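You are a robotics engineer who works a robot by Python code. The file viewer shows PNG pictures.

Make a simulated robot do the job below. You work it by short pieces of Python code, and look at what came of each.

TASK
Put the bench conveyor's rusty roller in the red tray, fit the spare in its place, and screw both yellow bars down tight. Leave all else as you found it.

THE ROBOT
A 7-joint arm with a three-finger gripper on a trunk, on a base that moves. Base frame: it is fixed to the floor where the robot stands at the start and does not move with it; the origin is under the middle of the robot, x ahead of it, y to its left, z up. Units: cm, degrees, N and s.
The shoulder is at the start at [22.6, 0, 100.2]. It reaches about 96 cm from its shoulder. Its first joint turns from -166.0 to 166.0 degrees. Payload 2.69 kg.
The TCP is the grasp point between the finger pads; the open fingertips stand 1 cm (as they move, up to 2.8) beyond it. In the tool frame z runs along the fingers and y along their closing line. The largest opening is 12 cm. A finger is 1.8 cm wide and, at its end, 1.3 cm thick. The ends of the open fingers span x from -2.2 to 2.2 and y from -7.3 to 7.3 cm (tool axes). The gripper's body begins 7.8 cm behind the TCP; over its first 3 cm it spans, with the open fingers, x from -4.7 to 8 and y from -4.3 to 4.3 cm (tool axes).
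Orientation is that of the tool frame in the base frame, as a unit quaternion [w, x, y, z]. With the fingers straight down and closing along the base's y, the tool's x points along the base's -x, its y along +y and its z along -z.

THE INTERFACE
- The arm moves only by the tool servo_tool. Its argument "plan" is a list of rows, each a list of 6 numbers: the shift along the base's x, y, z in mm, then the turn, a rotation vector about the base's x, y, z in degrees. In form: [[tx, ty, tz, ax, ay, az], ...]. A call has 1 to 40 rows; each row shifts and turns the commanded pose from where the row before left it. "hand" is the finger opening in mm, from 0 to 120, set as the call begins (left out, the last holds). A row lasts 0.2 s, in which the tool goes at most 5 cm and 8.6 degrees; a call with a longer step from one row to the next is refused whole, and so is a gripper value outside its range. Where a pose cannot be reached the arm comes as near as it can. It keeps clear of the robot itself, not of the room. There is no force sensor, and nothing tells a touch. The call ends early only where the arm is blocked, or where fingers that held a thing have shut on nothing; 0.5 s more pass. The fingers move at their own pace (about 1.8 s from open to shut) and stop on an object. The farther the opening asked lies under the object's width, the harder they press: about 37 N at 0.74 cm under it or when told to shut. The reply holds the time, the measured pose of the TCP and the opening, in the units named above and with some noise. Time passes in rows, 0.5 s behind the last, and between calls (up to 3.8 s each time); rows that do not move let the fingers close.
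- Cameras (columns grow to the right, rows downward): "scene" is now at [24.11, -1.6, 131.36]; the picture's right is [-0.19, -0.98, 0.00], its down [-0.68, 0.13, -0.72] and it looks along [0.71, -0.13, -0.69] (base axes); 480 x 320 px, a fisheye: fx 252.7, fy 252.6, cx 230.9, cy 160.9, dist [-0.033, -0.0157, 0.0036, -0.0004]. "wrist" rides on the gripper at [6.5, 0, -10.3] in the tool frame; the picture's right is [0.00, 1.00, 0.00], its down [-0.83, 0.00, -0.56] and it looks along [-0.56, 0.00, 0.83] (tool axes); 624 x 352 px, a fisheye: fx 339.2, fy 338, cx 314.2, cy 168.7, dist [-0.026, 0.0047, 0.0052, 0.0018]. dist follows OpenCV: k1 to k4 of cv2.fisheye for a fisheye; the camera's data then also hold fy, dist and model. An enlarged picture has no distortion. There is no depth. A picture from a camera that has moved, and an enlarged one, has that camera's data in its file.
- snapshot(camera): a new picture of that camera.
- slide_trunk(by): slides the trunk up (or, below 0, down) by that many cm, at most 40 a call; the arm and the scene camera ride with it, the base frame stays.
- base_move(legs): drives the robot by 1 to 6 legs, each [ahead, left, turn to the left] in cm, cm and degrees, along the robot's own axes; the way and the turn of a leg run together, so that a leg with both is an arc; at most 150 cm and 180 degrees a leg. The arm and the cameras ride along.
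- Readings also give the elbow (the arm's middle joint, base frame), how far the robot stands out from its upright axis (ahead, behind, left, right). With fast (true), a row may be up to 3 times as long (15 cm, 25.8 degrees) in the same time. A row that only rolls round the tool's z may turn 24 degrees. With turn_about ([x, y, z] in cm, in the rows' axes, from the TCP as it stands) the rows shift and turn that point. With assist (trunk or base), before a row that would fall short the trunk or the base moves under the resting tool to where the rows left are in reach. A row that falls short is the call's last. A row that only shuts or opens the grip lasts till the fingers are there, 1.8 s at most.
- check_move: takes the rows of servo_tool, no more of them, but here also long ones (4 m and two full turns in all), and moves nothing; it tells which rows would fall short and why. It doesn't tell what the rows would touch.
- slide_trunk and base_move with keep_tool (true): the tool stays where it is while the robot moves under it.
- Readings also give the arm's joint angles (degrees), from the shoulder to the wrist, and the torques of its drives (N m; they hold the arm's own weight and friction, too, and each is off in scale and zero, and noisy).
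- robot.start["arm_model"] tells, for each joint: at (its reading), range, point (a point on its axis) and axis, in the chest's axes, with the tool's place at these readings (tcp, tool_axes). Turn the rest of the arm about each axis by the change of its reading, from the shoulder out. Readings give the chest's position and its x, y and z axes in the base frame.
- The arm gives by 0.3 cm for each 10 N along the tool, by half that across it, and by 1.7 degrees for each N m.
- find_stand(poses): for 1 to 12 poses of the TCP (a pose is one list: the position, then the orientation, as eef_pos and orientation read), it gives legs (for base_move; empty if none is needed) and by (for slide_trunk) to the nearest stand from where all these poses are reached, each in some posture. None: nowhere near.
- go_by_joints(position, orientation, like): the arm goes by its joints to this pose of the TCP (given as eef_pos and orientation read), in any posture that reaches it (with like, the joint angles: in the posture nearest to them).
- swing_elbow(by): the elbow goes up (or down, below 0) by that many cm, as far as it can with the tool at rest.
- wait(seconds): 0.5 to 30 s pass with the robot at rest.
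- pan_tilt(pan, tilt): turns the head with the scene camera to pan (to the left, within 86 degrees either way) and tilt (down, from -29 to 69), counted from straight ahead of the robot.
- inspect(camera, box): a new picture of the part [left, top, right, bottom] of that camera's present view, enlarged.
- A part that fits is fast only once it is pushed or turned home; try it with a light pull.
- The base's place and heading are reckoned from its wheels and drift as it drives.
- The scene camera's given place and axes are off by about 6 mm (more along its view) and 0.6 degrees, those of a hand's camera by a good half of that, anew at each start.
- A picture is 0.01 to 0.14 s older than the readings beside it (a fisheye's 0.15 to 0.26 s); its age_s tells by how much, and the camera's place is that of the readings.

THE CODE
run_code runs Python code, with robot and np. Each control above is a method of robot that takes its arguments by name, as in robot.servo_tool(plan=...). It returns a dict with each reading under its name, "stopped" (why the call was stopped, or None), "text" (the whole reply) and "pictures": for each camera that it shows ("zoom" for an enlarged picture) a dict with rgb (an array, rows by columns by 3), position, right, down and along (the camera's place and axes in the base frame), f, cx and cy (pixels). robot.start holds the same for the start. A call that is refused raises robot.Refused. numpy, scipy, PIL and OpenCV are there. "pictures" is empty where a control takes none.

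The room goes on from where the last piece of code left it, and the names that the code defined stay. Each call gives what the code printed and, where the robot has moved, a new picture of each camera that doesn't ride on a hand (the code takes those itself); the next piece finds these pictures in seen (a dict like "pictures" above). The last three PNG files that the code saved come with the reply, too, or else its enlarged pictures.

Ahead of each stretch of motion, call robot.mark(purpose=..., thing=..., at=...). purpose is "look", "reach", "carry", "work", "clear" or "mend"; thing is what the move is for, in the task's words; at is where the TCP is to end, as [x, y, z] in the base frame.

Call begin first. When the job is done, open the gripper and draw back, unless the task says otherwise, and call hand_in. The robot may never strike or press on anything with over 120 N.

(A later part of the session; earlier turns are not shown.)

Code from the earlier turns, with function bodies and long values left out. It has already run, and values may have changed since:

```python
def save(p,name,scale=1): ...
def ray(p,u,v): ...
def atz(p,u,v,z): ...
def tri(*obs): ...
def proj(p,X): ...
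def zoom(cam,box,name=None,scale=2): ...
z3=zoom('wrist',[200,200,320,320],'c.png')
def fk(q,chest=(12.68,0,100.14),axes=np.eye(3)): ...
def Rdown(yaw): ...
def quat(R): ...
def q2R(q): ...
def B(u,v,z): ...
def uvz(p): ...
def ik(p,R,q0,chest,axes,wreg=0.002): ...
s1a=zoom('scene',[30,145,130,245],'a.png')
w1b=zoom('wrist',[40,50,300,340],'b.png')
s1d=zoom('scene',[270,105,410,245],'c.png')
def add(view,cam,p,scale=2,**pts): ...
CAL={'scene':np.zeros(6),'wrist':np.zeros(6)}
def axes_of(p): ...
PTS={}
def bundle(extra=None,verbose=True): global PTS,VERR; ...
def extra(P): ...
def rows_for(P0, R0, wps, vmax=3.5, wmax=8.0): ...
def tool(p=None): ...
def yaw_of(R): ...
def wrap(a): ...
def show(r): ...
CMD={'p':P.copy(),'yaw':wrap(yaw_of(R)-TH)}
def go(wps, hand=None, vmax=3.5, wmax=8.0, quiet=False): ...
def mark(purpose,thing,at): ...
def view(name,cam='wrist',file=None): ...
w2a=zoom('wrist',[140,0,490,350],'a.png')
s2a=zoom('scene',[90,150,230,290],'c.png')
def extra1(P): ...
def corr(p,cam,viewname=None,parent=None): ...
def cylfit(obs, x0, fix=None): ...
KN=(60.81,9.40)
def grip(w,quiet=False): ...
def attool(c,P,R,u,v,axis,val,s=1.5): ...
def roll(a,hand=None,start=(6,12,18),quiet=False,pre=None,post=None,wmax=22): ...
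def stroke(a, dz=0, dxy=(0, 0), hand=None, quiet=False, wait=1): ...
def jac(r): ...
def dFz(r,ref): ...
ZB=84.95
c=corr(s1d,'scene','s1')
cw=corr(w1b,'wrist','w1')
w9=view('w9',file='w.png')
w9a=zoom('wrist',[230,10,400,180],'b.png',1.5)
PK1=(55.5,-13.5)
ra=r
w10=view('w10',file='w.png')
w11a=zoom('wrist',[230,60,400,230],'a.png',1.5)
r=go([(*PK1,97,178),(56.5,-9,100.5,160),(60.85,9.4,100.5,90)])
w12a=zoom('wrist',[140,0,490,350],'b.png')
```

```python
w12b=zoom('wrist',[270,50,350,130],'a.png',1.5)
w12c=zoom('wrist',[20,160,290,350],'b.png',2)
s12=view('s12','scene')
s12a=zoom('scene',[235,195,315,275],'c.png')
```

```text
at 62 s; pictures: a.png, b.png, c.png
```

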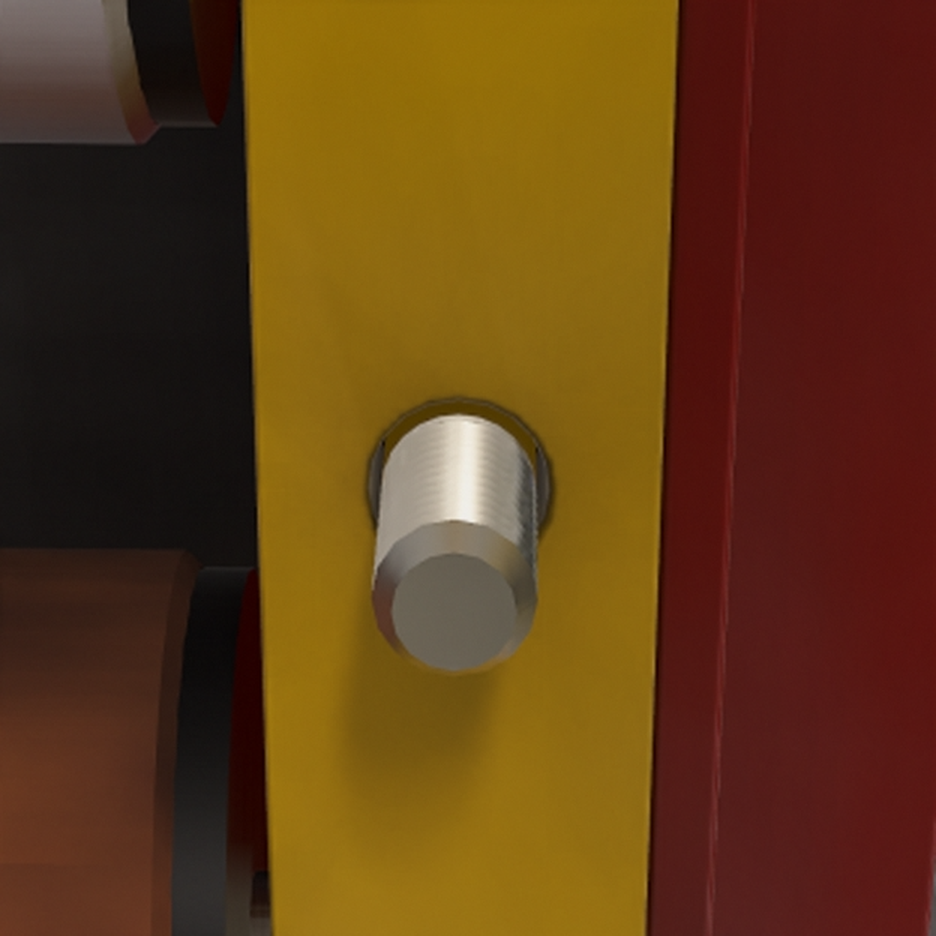

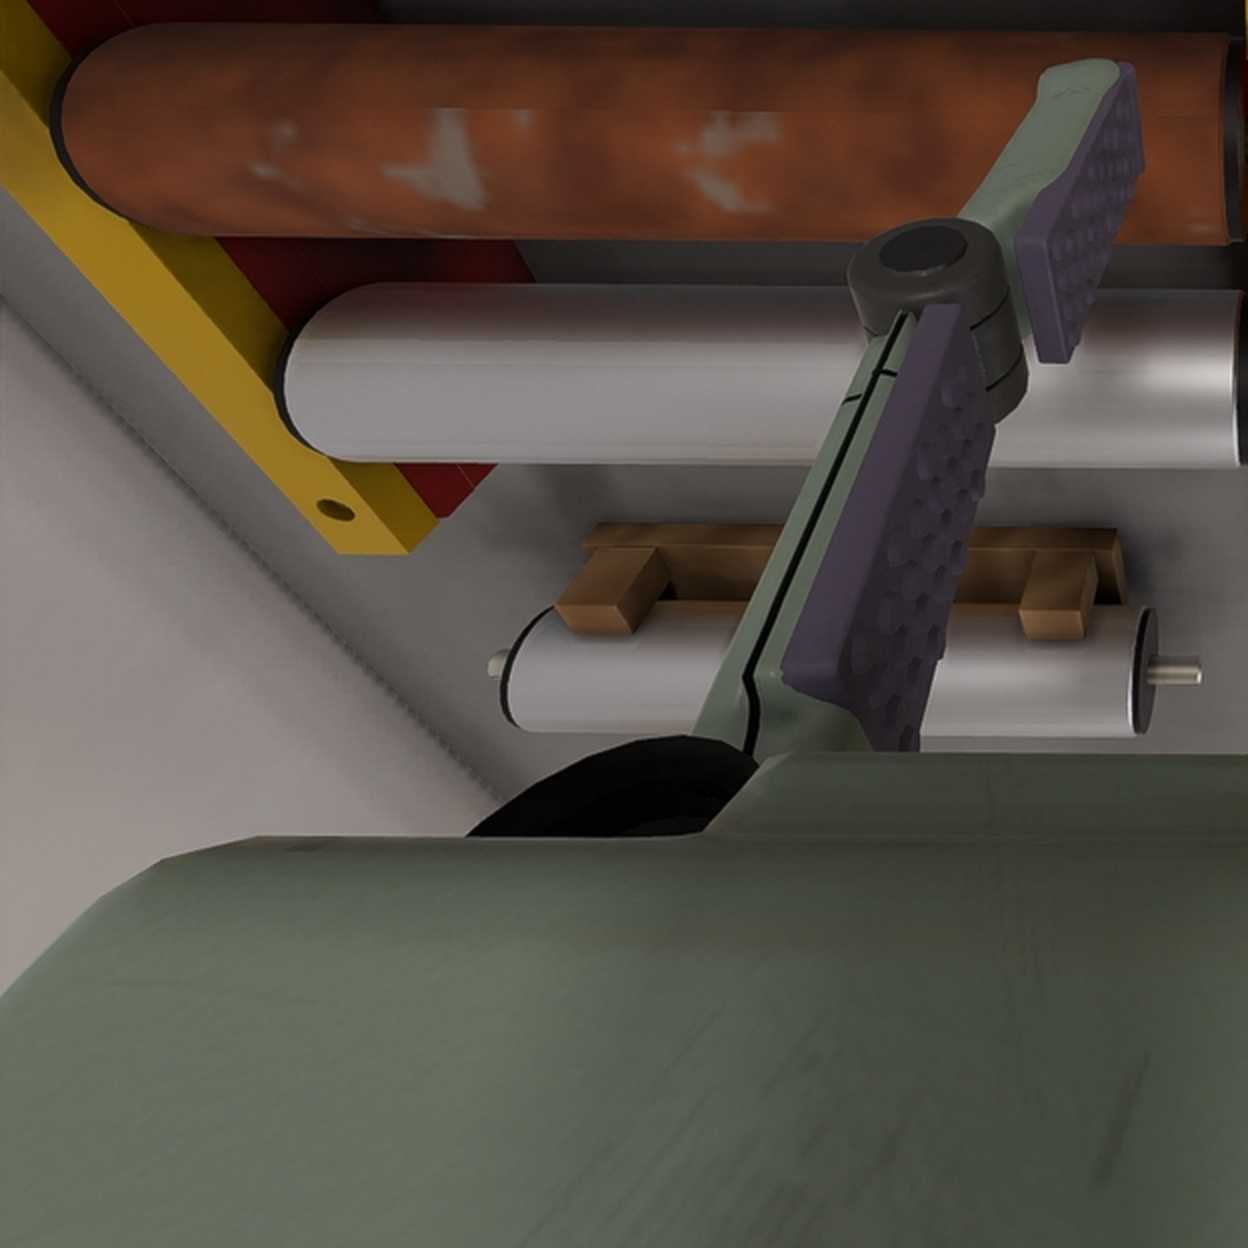

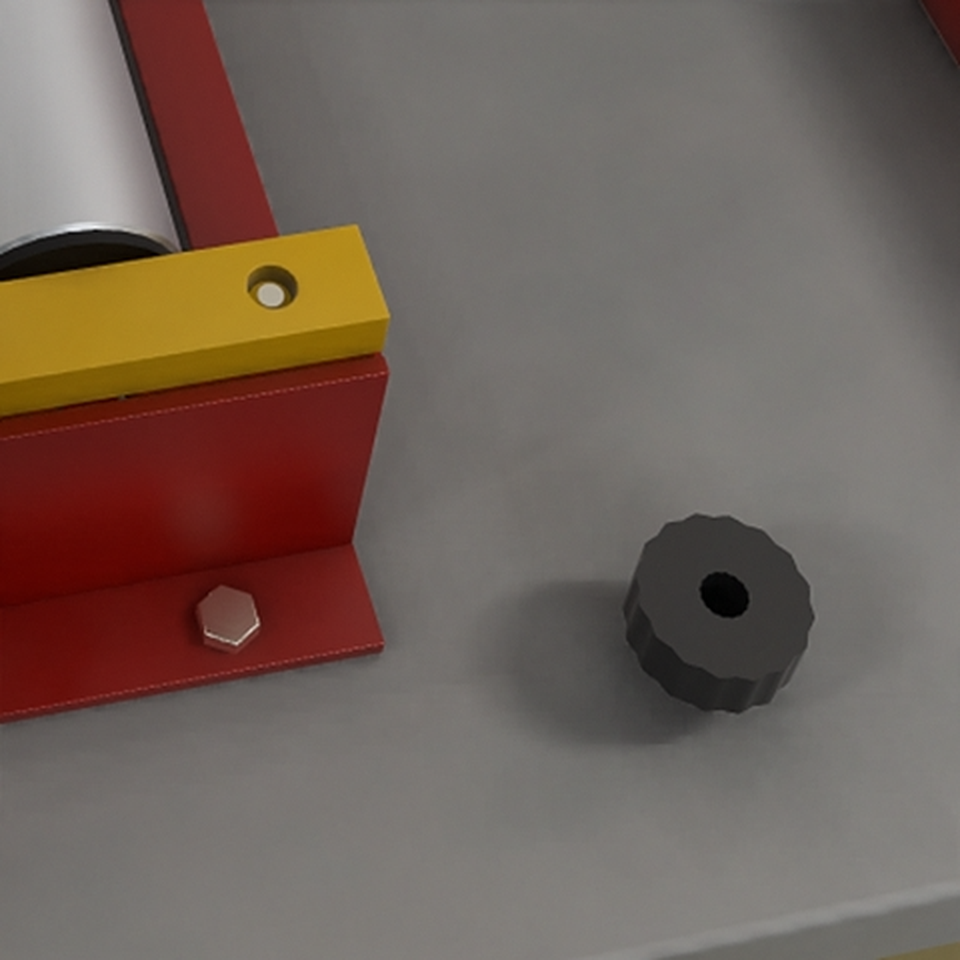

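```python
add('w12','wrist',w12a,hNL=(605,891),boltL=(689,694),cNLb=(568,937),cNLf=(641,937),pinNL=(604,884))
add('w12','wrist',w12b,1.5,hNC=(460,484),studN=(454,612))
add('w12','wrist',w12c,hFL=(336,510),spareN=(1198,671))
add('s1','scene',s2a,cNLb=(173,531),cNLf=(160,591),pinNL=(234,554))
add('s1','scene',s1a,spareN=(410,719))
add('w9','wrist',w9a,1.5,hNC=(434,452))
add('w11','wrist',w11a,1.5,park1=(419,469))
add('s12','scene',s12a,park1=(724,595),hNR=(272,287),cNRf=(390,316),cNRb=(358,226),boltR=(228,615),flangeR=(383,644),pinNR=(270,294))
add('w0','wrist',z3,pinNR=(539,471))
add('w2','wrist',w2a,pinNR=(301,753))
def extra2(P):
    r=extra1(P)
    r+=[(P[a][2]-P['hNR'][2])/.03 for a in('hNC','cNLb','cNLf')]
    r+=list((P['hNC']-P['knobN'])[:2]/.03)+list((P['studN']-P['knobN'])[:2]/.02)
    return r
bundle(extra2)
c=corr(z3,'wrist','w0');a=PTS['cNRf'];o,d=ray(c,372/2,270/2);t=((a-o)[:2]@d[:2])/(d[:2]@d[:2]);print('bar bottom',uvz(o+t*d))
c=corr(w10,'wrist','w10');o,d=ray(c,143/2,180/2);t=((a-o)[:2]@d[:2])/(d[:2]@d[:2]);print('bar bottom',uvz(o+t*d))
```

```text
cost 53.9 cal {'scene': array([-0.06, -0.39,  0.35,  0.54,  0.45, -0.03]), 'wrist': array([ 0.42, -0.03,  0.13,  0.06, -0.1 , -0.19])} sd [0.13 0.25 0.25 0.15 0.16 0.14 0.04 0.18 0.27 0.1  0.1  0.13] base [ 0.06 -0.01 -0.09]
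benchR [ 50.42 -42.21  85.  ] [0.13 0.4  0.5 ]
benchRb [ 50.41 -42.5   81.99] [0.13 0.36 0.48]
boltL [58.1  23.49 85.93] [0.07 0.07 0.33]
boltR [57.91 -4.5  85.94] [0.04 0.04 0.33]
cNLb [61.88 26.49 93.21] [0.08 0.08 0.32]
cNLf [59.78 26.45 93.22] [0.08 0.08 0.32]
cNRb [61.68 -7.49 93.21] [0.04 0.04 0.32]
cNRf [59.6  -7.54 93.21] [0.04 0.04 0.32]
f1 [ 61.72  12.6  100.02] [0.03 0.03 0.33]
f2 [ 62.69  11.16 100.02] [0.03 0.03 0.33]
f3 [ 63.22  10.45 100.01] [0.03 0.03 0.33]
f4 [ 64.19   9.02 100.  ] [0.03 0.04 0.33]
flangeR [56.96 -7.45 85.43] [0.05 0.05 0.33]
hFL [88.44 24.37 93.21] [0.13 0.1  0.32]
hFR [88.33 -5.62 93.2 ] [0.1  0.1  0.33]
hNC [60.75  9.47 93.21] [0.03 0.03 0.32]
hNL [60.81 24.48 93.22] [0.07 0.07 0.32]
hNR [60.64 -5.5  93.21] [0.04 0.04 0.32]
knobF [88.36  9.31 96.03] [0.11 0.09 0.33]
knobN [60.75  9.45 96.03] [0.03 0.03 0.32]
labBL [ 56.23 -27.83  86.4 ] [0.1  0.2  0.41]
labBR [ 56.39 -37.2   85.98] [0.12 0.34 0.45]
labTL [ 56.31 -27.87  88.83] [0.1  0.2  0.39]
labTR [ 56.29 -36.9   88.77] [0.11 0.32 0.43]
park1 [ 55.56 -13.62  87.91] [0.07 0.07 0.35]
pinNL [60.83 24.51 92.93] [0.08 0.1  0.34]
pinNR [60.64 -5.5  92.98] [0.05 0.05 0.33]
spareN [65.16 39.77 88.81] [0.15 0.17 0.35]
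studN [60.75  9.45 94.96] [0.03 0.04 0.34]
t1 [ 57.92   8.36 100.02] [0.03 0.03 0.33]
t2 [ 58.9    6.97 100.01] [0.03 0.04 0.33]
worst [('s0', 'labBR', np.float64(0.21)), ('w5', 'hFR', np.float64(0.12)), ('s0', 'benchRb', np.float64(0.09)), ('w1', 'hFL', np.float64(0.08)), ('w1', 'hFR', np.float64(0.06))]
bar bottom [59.6  -7.39 92.04]
bar bottom [59.53 -7.57 92.2 ]
at 62 s; pictures: none, as the robot has not moved
```

```python
KN=(60.75,9.45);KF=(88.36,9.31);CY=-0.28
r=go([(60.82,9.45,94.9,90+CY)],hand=36,vmax=2.0);ra=r
w13=view('w13');w13a=zoom('wrist',[190,80,430,320],'a.png',1.5)
r=grip(10);print(dFz(r,ra))
w14=view('w14',file='w.png');w14a=zoom('wrist',[190,100,430,340],'b.png',1.5)
barN_pick=(tool(),dict(CMD))
```

```text
t 63.1 uvz [60.73  9.31 95.02] yaw 89.65 tilt [-0.26  0.08] grip 3.57 stop None
  q [-78.6, 102.2, 63.4, 139.8, 61.7, 97.2, 24.6] tq [-1.13, 9.85, -8.79, -3.4, 0.09, 0.06, 0.01] elb [ 43.15  40.44 112.72] chest z 103.27
t 64.0 uvz [60.73  9.3  95.02] yaw 89.7 tilt [-0.24  0.07] grip 2.11 stop None
  q [-78.6, 102.2, 63.4, 139.8, 61.7, 97.1, 24.6] tq [-0.47, 10.31, -9.11, -3.68, -0.03, 0.14, 0.02] elb [ 43.15  40.44 112.72] chest z 103.27
1.654131674622086
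at 64 s; pictures: scene, a.png, w.png, b.png
```

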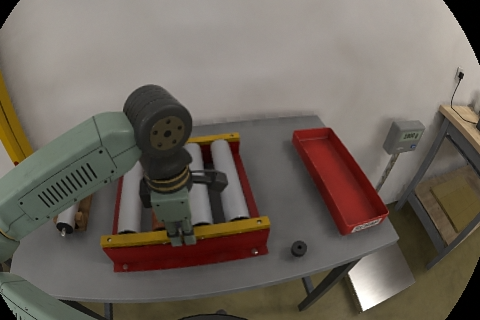

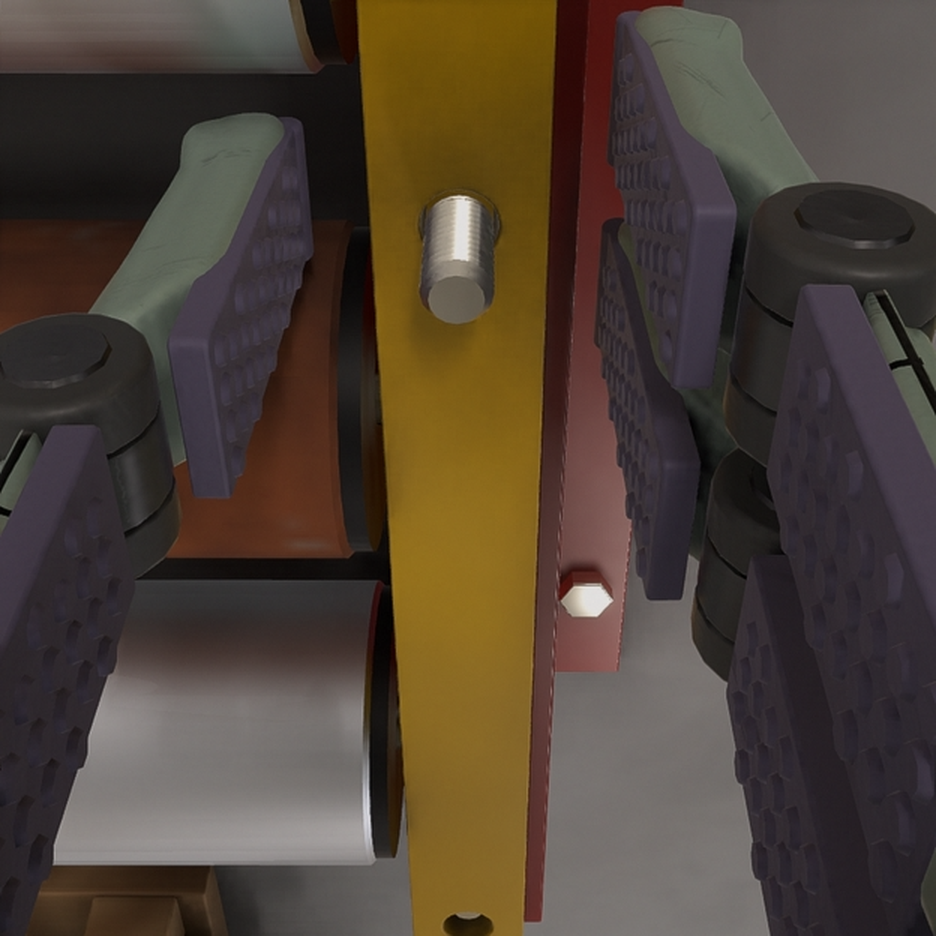

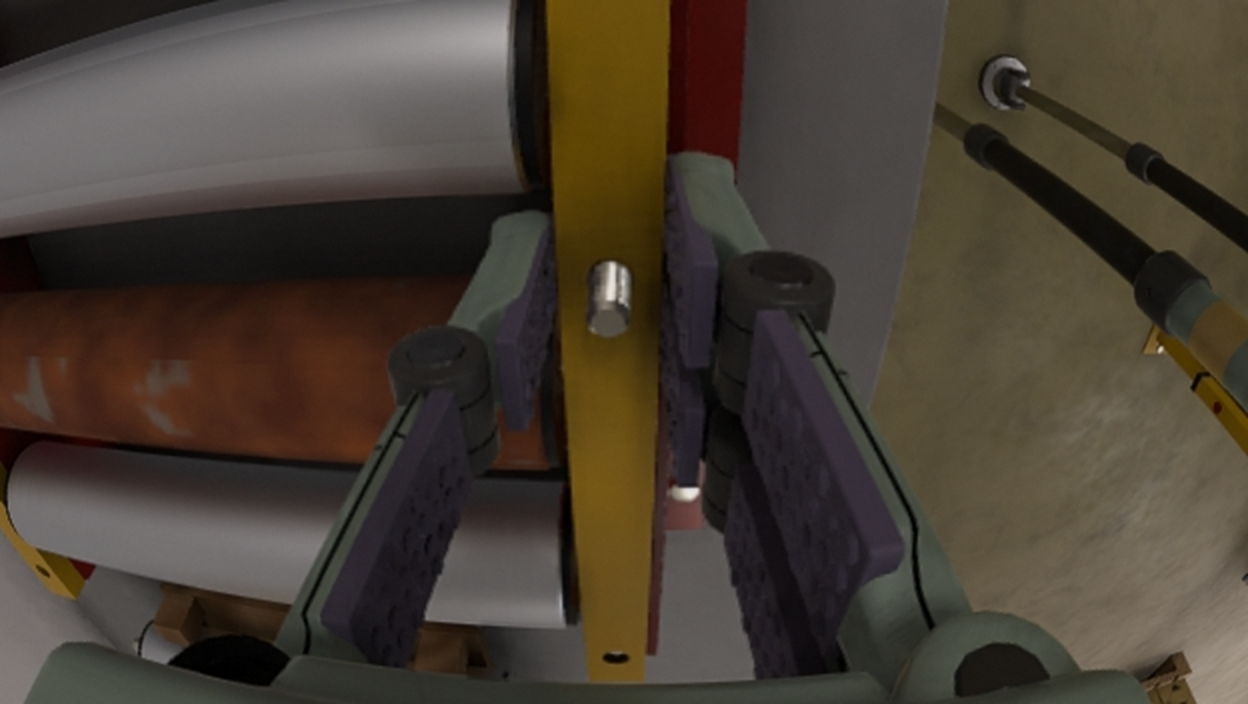

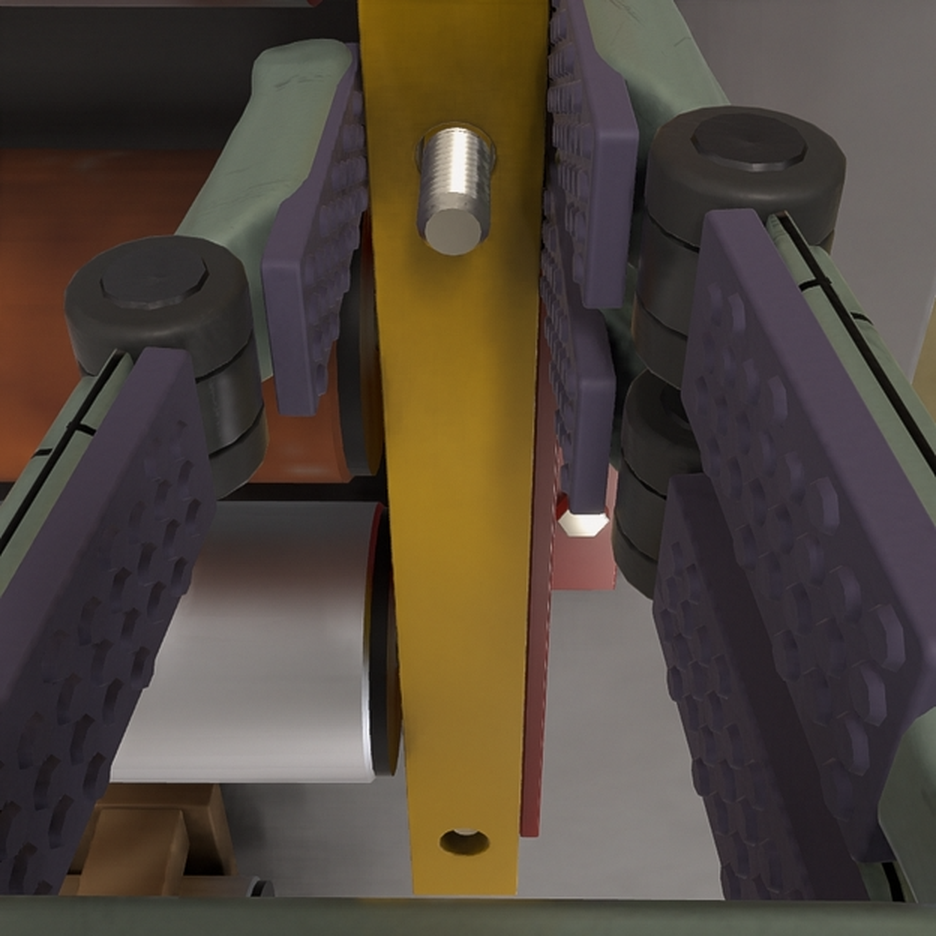

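```python
PB1=(78,-13.5)
mark('carry','near yellow bar',(*PB1,88.1))
r=go([(60.82,9.43,100.5,90+CY)],vmax=0.9)
w15=view('w15',file='w.png');w15a=zoom('wrist',[190,100,430,340],'b.png',1.5)
s15=view('s15','scene');s15a=zoom('scene',[95,150,275,300],'c.png')
```

```text
t 66.1 uvz [ 60.73   9.37 100.59] yaw 89.6 tilt [-0.2   0.13] grip 2.11 stop None
  q [-78.0, 105.7, 55.7, 134.3, 54.2, 101.7, 25.7] tq [-0.43, 10.64, -9.18, -4.69, -0.06, 0.19, -0.01] elb [ 42.99  39.53 114.67] chest z 103.26
at 66 s; pictures: scene, w.png, b.png, c.png
```

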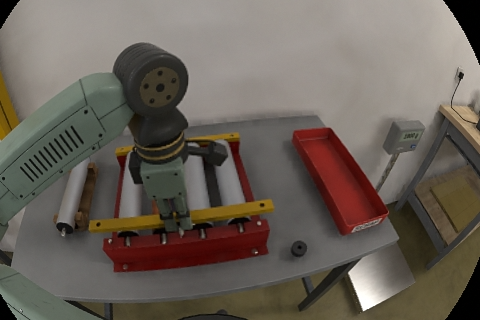

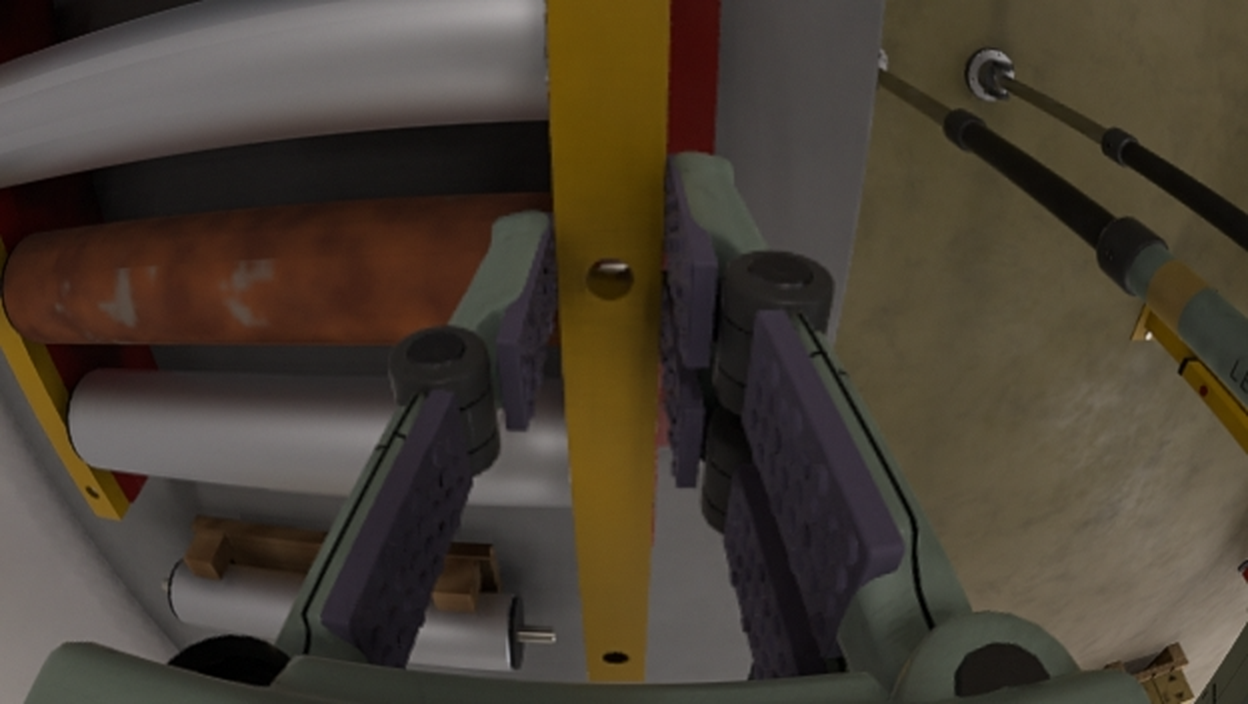

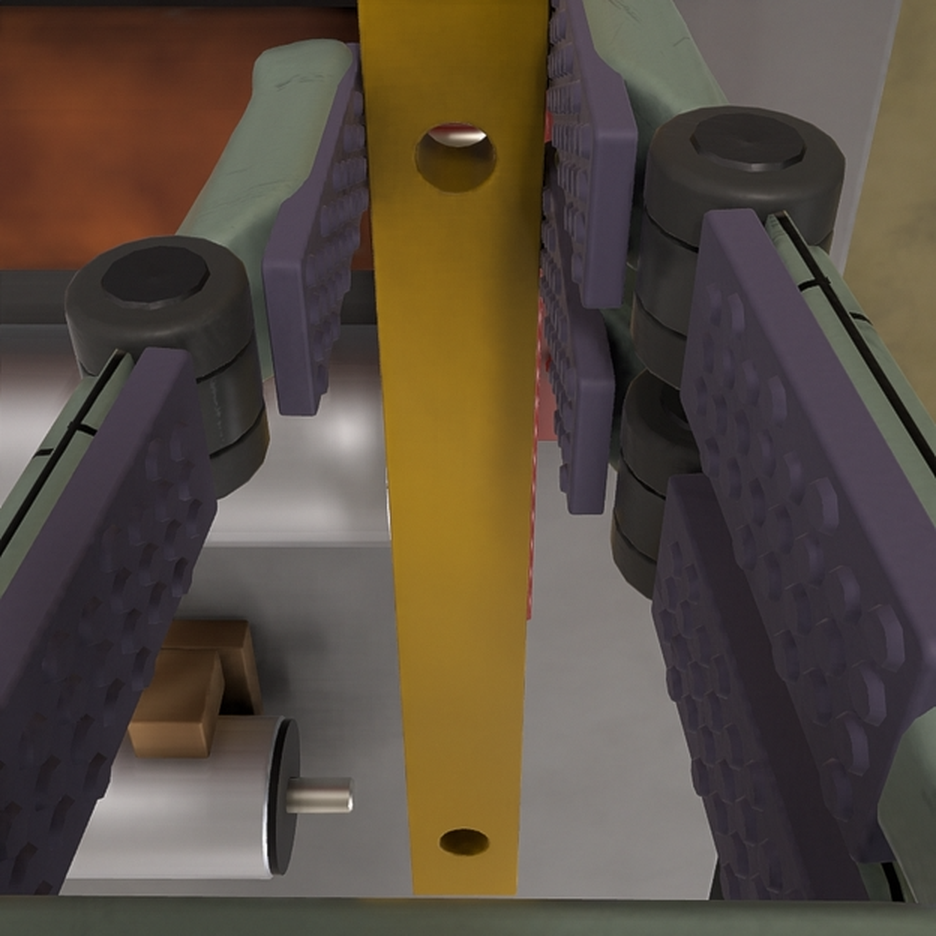

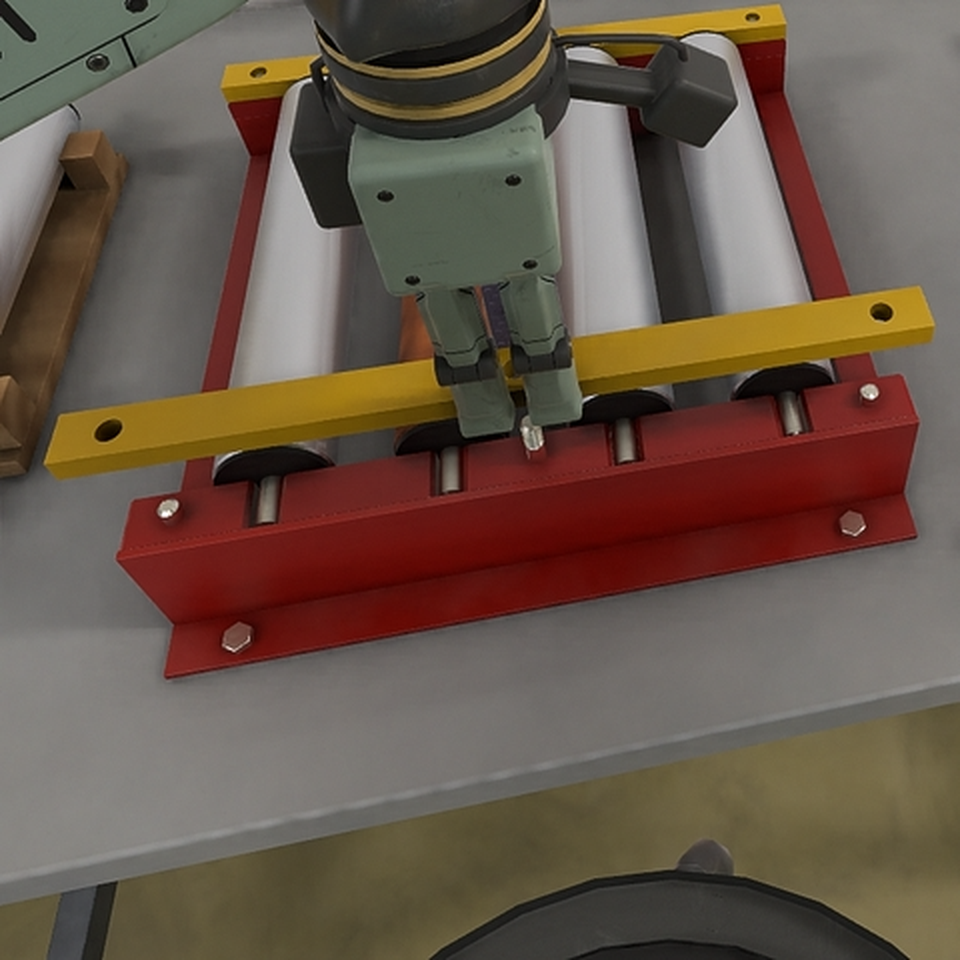

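```python
r=go([(70,-3,101.5,40),(*PB1,100,0),(*PB1,89.2,0)]);ra=r
r=go([(*PB1,87.95,0)],vmax=0.5);print(dFz(r,ra))
w16=view('w16',file='w.png');w16a=zoom('wrist',[190,100,430,340],'b.png',1.5)
```

```text
t 69.9 uvz [ 77.87 -13.61  89.2 ] yaw -0.29 tilt [-0.06  0.19] grip 2.11 stop None
  q [-28.3, 100.8, 84.5, 104.0, 78.2, 92.8, 103.8] tq [-0.98, 16.67, -14.16, -1.69, 0.11, 0.09, -0.06] elb [ 66.1   20.57 110.44] chest z 103.31
t 71.2 uvz [ 78.   -13.58  88.06] yaw -0.24 tilt [0.23 0.09] grip 2.11 stop None
  q [-28.4, 99.9, 85.6, 104.6, 79.5, 91.7, 103.7] tq [-0.37, 15.77, -12.75, -1.79, -0.12, 0.24, -0.06] elb [ 66.18  20.76 110.05] chest z 103.31
-3.3459792897613356
at 71 s; pictures: scene, w.png, b.png
```

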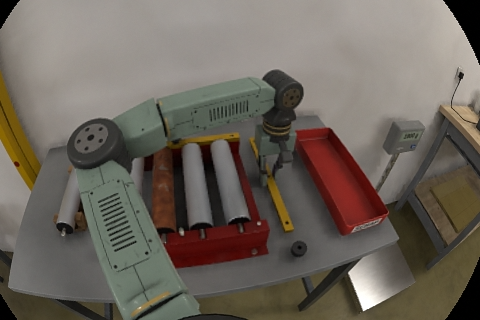

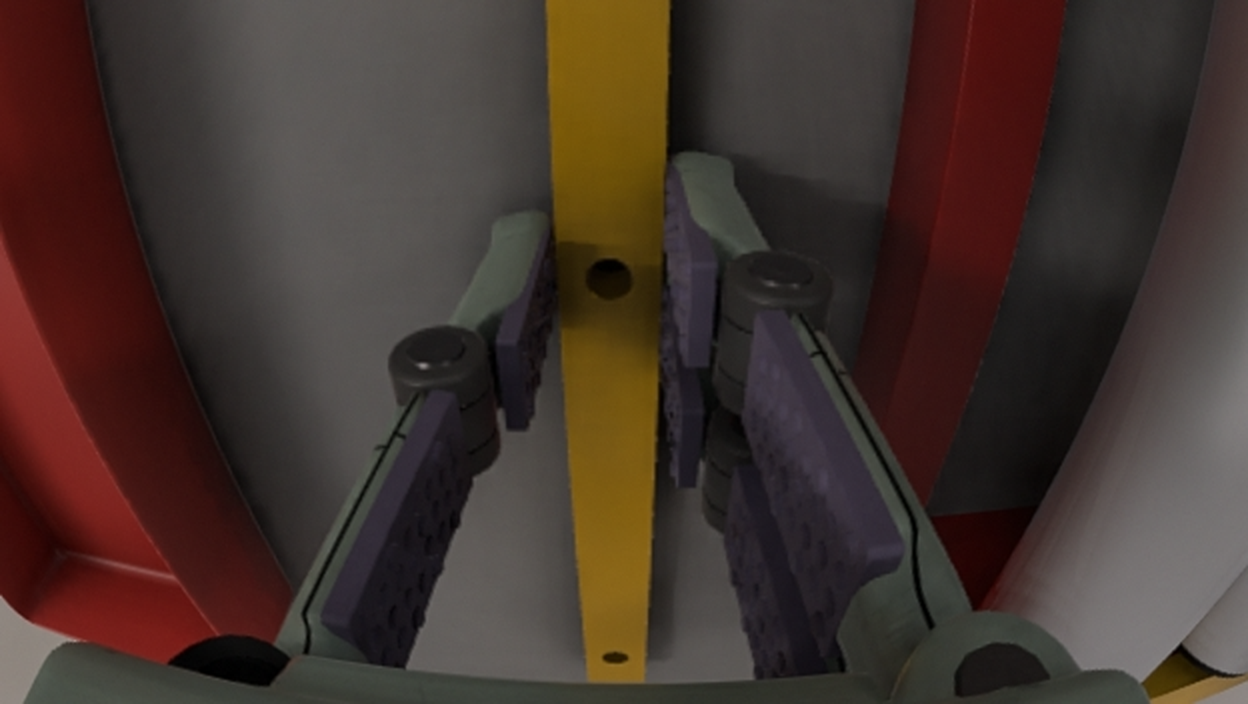

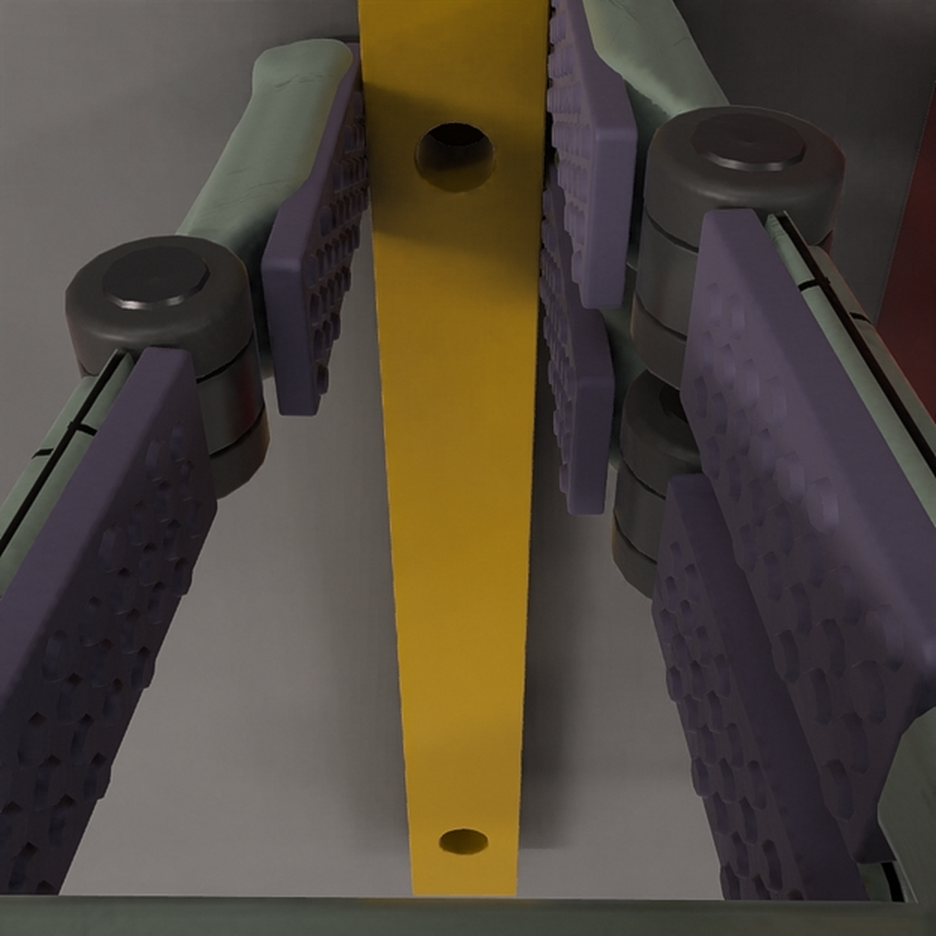

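```python
barN_park=(tool(),dict(CMD))
mark('clear','near yellow bar',(*PB1,98))
r=grip(46)
w17=view('w17');w17a=zoom('wrist',[190,100,430,340],'a.png',1.5)
mark('reach','knob of the far yellow bar',(*KF,97))
r=go([(*PB1,97.5,0),(80,-9,101.5,-6),(*KF,101.5,-28)])
w18=view('w18',file='w.png');w18a=zoom('wrist',[230,20,400,190],'b.png',1.5)
```

```text
t 71.9 uvz [ 78.   -13.58  88.06] yaw -0.24 tilt [0.23 0.1 ] grip 4.6 stop None
  q [-28.4, 99.9, 85.6, 104.6, 79.5, 91.7, 103.7] tq [-0.72, 15.51, -13.1, -1.83, 0.02, 0.17, -0.01] elb [ 66.18  20.76 110.05] chest z 103.31
t 74.9 uvz [ 88.32   9.34 101.55] yaw -27.93 tilt [-0.12 -0.25] grip 4.6 stop None
  q [-45.5, 105.5, 75.0, 81.8, 75.9, 106.5, 167.6] tq [-0.19, 18.64, -11.92, -1.61, 0.13, 0.09, -0.08] elb [ 60.17  28.89 113.68] chest z 103.33
at 75 s; pictures: scene, a.png, w.png, b.png
```

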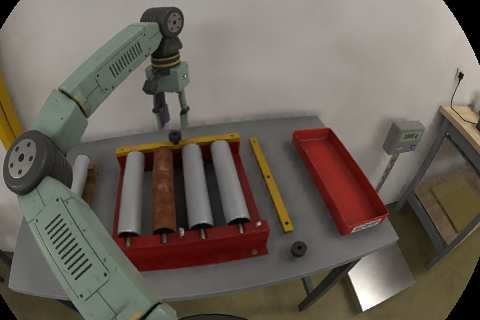

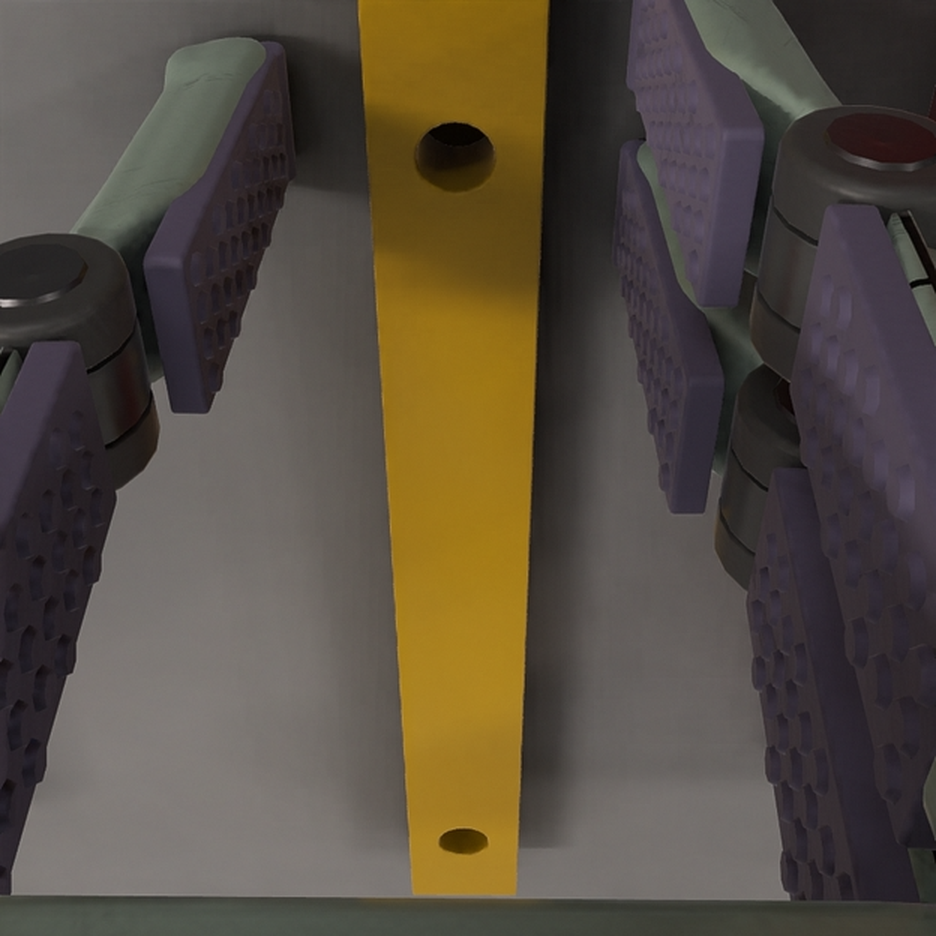

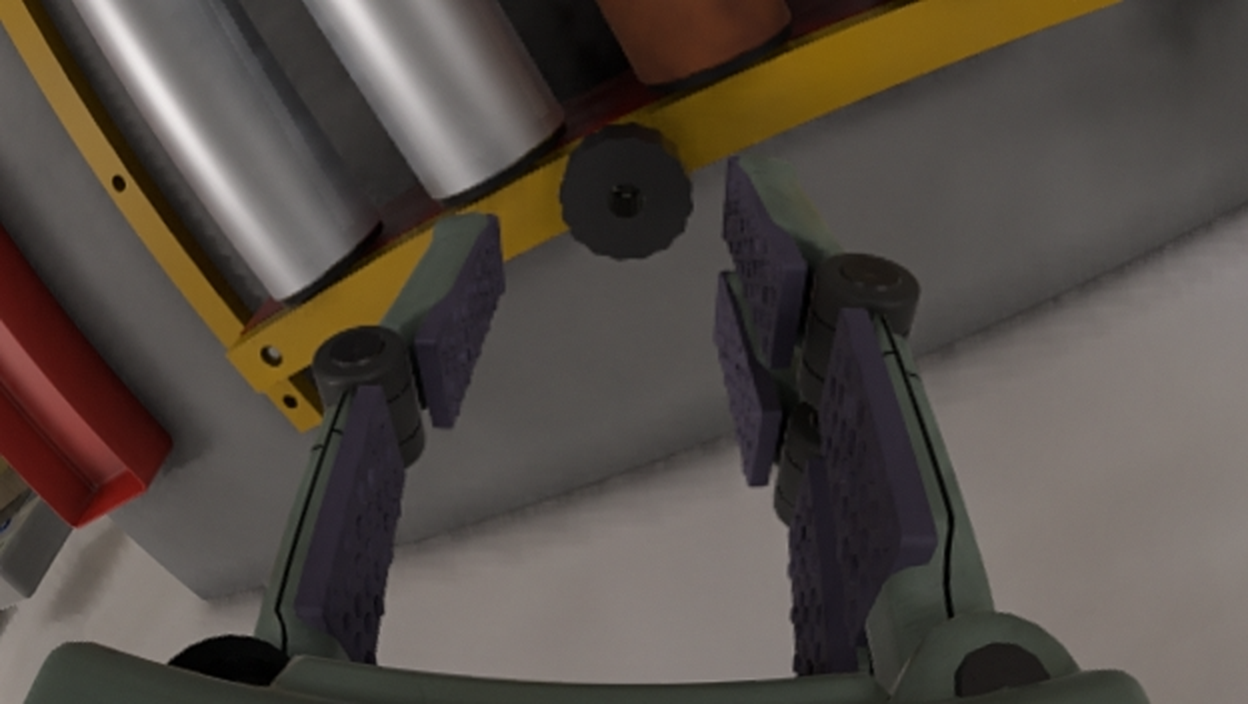

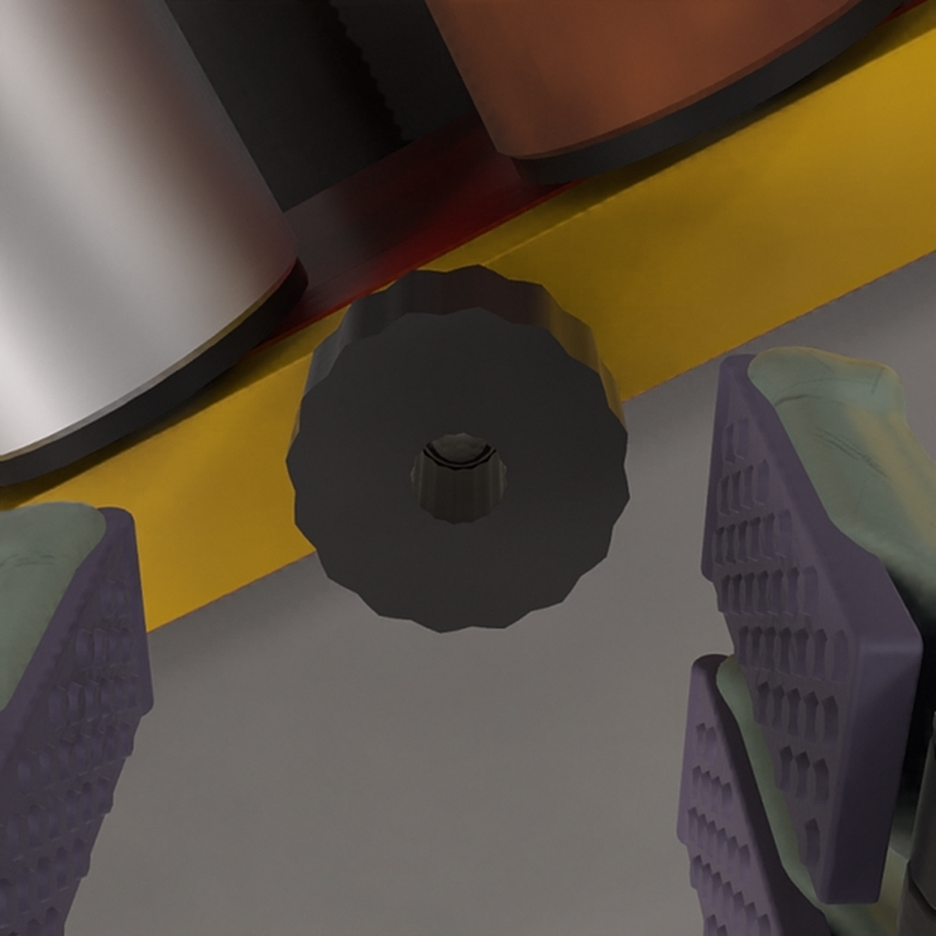

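```python
add('w18','wrist',w18a,1.5,knobF=(459,478))
add('w18','wrist',w18,hFR=(271,355))
bundle(extra2,False);print(CAL,uvz(PTS['knobN']),uvz(PTS['knobF']),uvz(PTS['hFR']),uvz(PTS['hFL']),VERR['w18'])
print(uvz(atz(corr(w18a,'wrist','w18'),459/1.5,478/1.5,PTS['knobF'][2])))
s18=view('s18','scene');s18a=zoom('scene',[140,205,200,265],'a.png');s18b=zoom('scene',[100,115,280,275],'b.png',2.5)
```

```text
{'scene': array([ 0.04, -0.38,  0.33,  0.56,  0.29, -0.13]), 'wrist': array([ 0.37, -0.04,  0.14,  0.04,  0.01, -0.35])} [60.74  9.46 96.02] [88.44  9.46 96.01] [88.31 -5.52 93.21] [88.4  24.5  93.21] [-0.03 -0.12 -0.02 -0.06  0.01  0.05]
[88.45  9.6  96.01]
at 75 s; pictures: a.png, b.png
```

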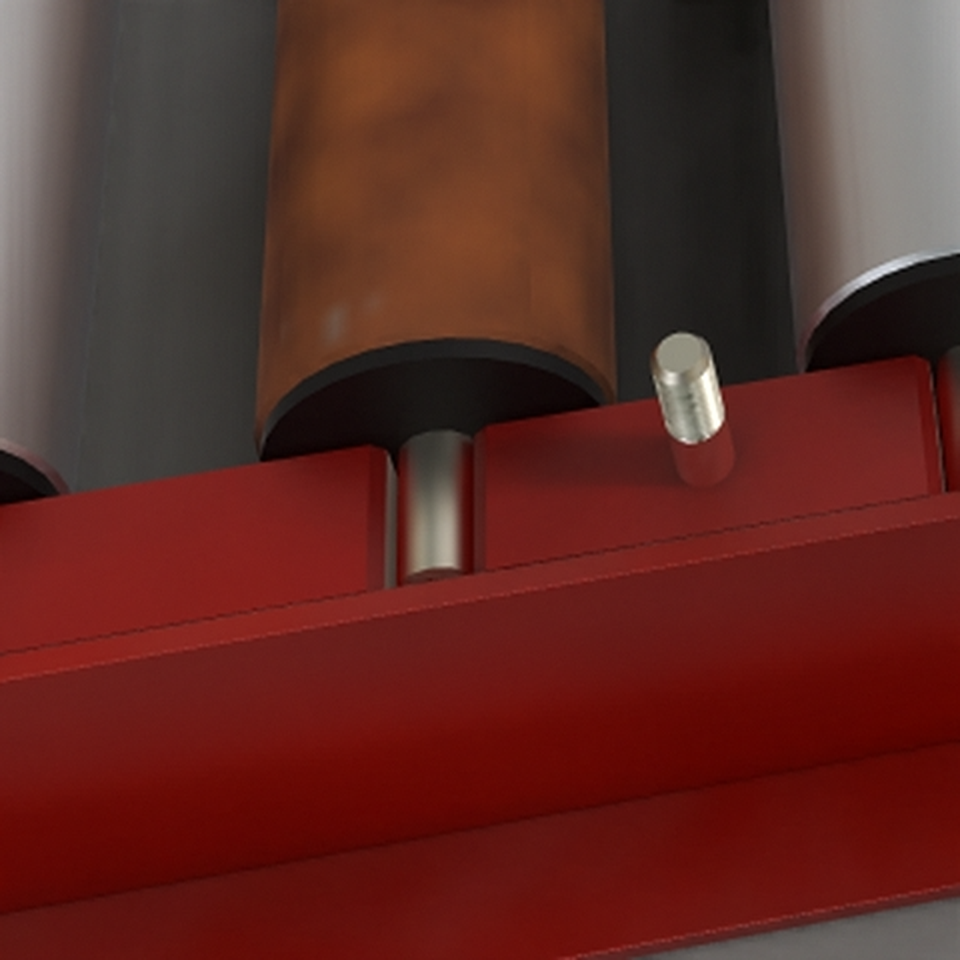

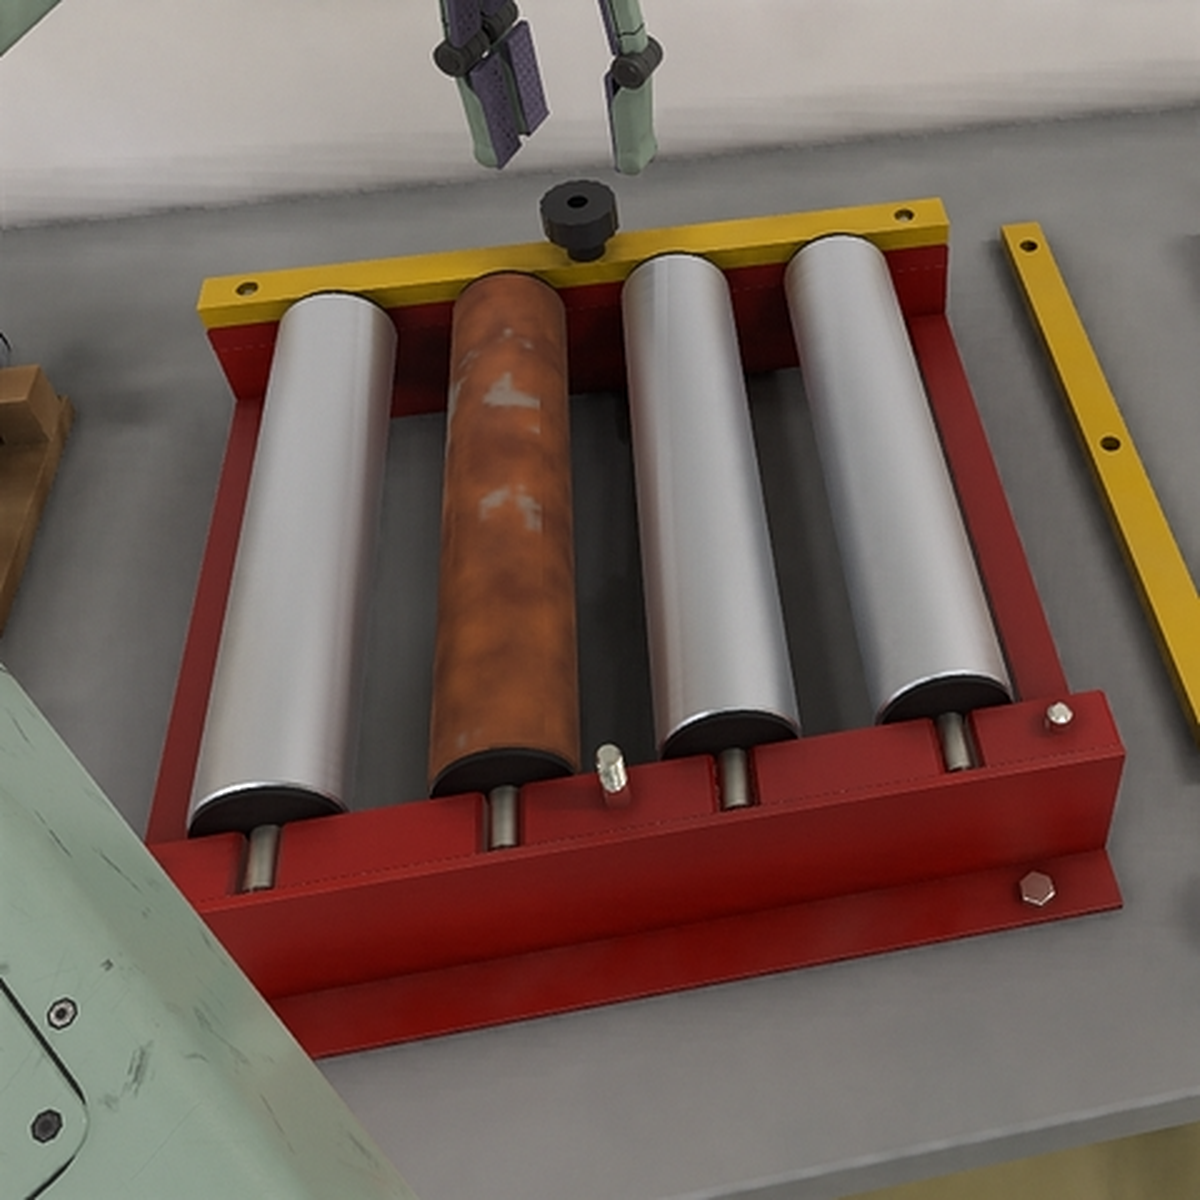

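```python
KF=(88.48,9.58)
r=go([(*KF,97.0,-28)],vmax=2.0);refF0=r
w19=view('w19');w19a=zoom('wrist',[230,60,400,230],'a.png',1.5)
print(robot.check_move(plan=[[0,0,0,0,0,22]]*15)['text'])
```

```text
t 76.2 uvz [88.53  9.57 97.14] yaw -27.83 tilt [-0.04 -0.21] grip 4.6 stop None
  q [-47.0, 102.0, 77.5, 85.7, 78.5, 103.0, 166.6] tq [-0.9, 18.54, -12.82, -1.21, 0.12, 0.07, -0.02] elb [ 60.12  30.34 111.68] chest z 103.33
every row is in reach
at 76 s; pictures: scene, a.png
```

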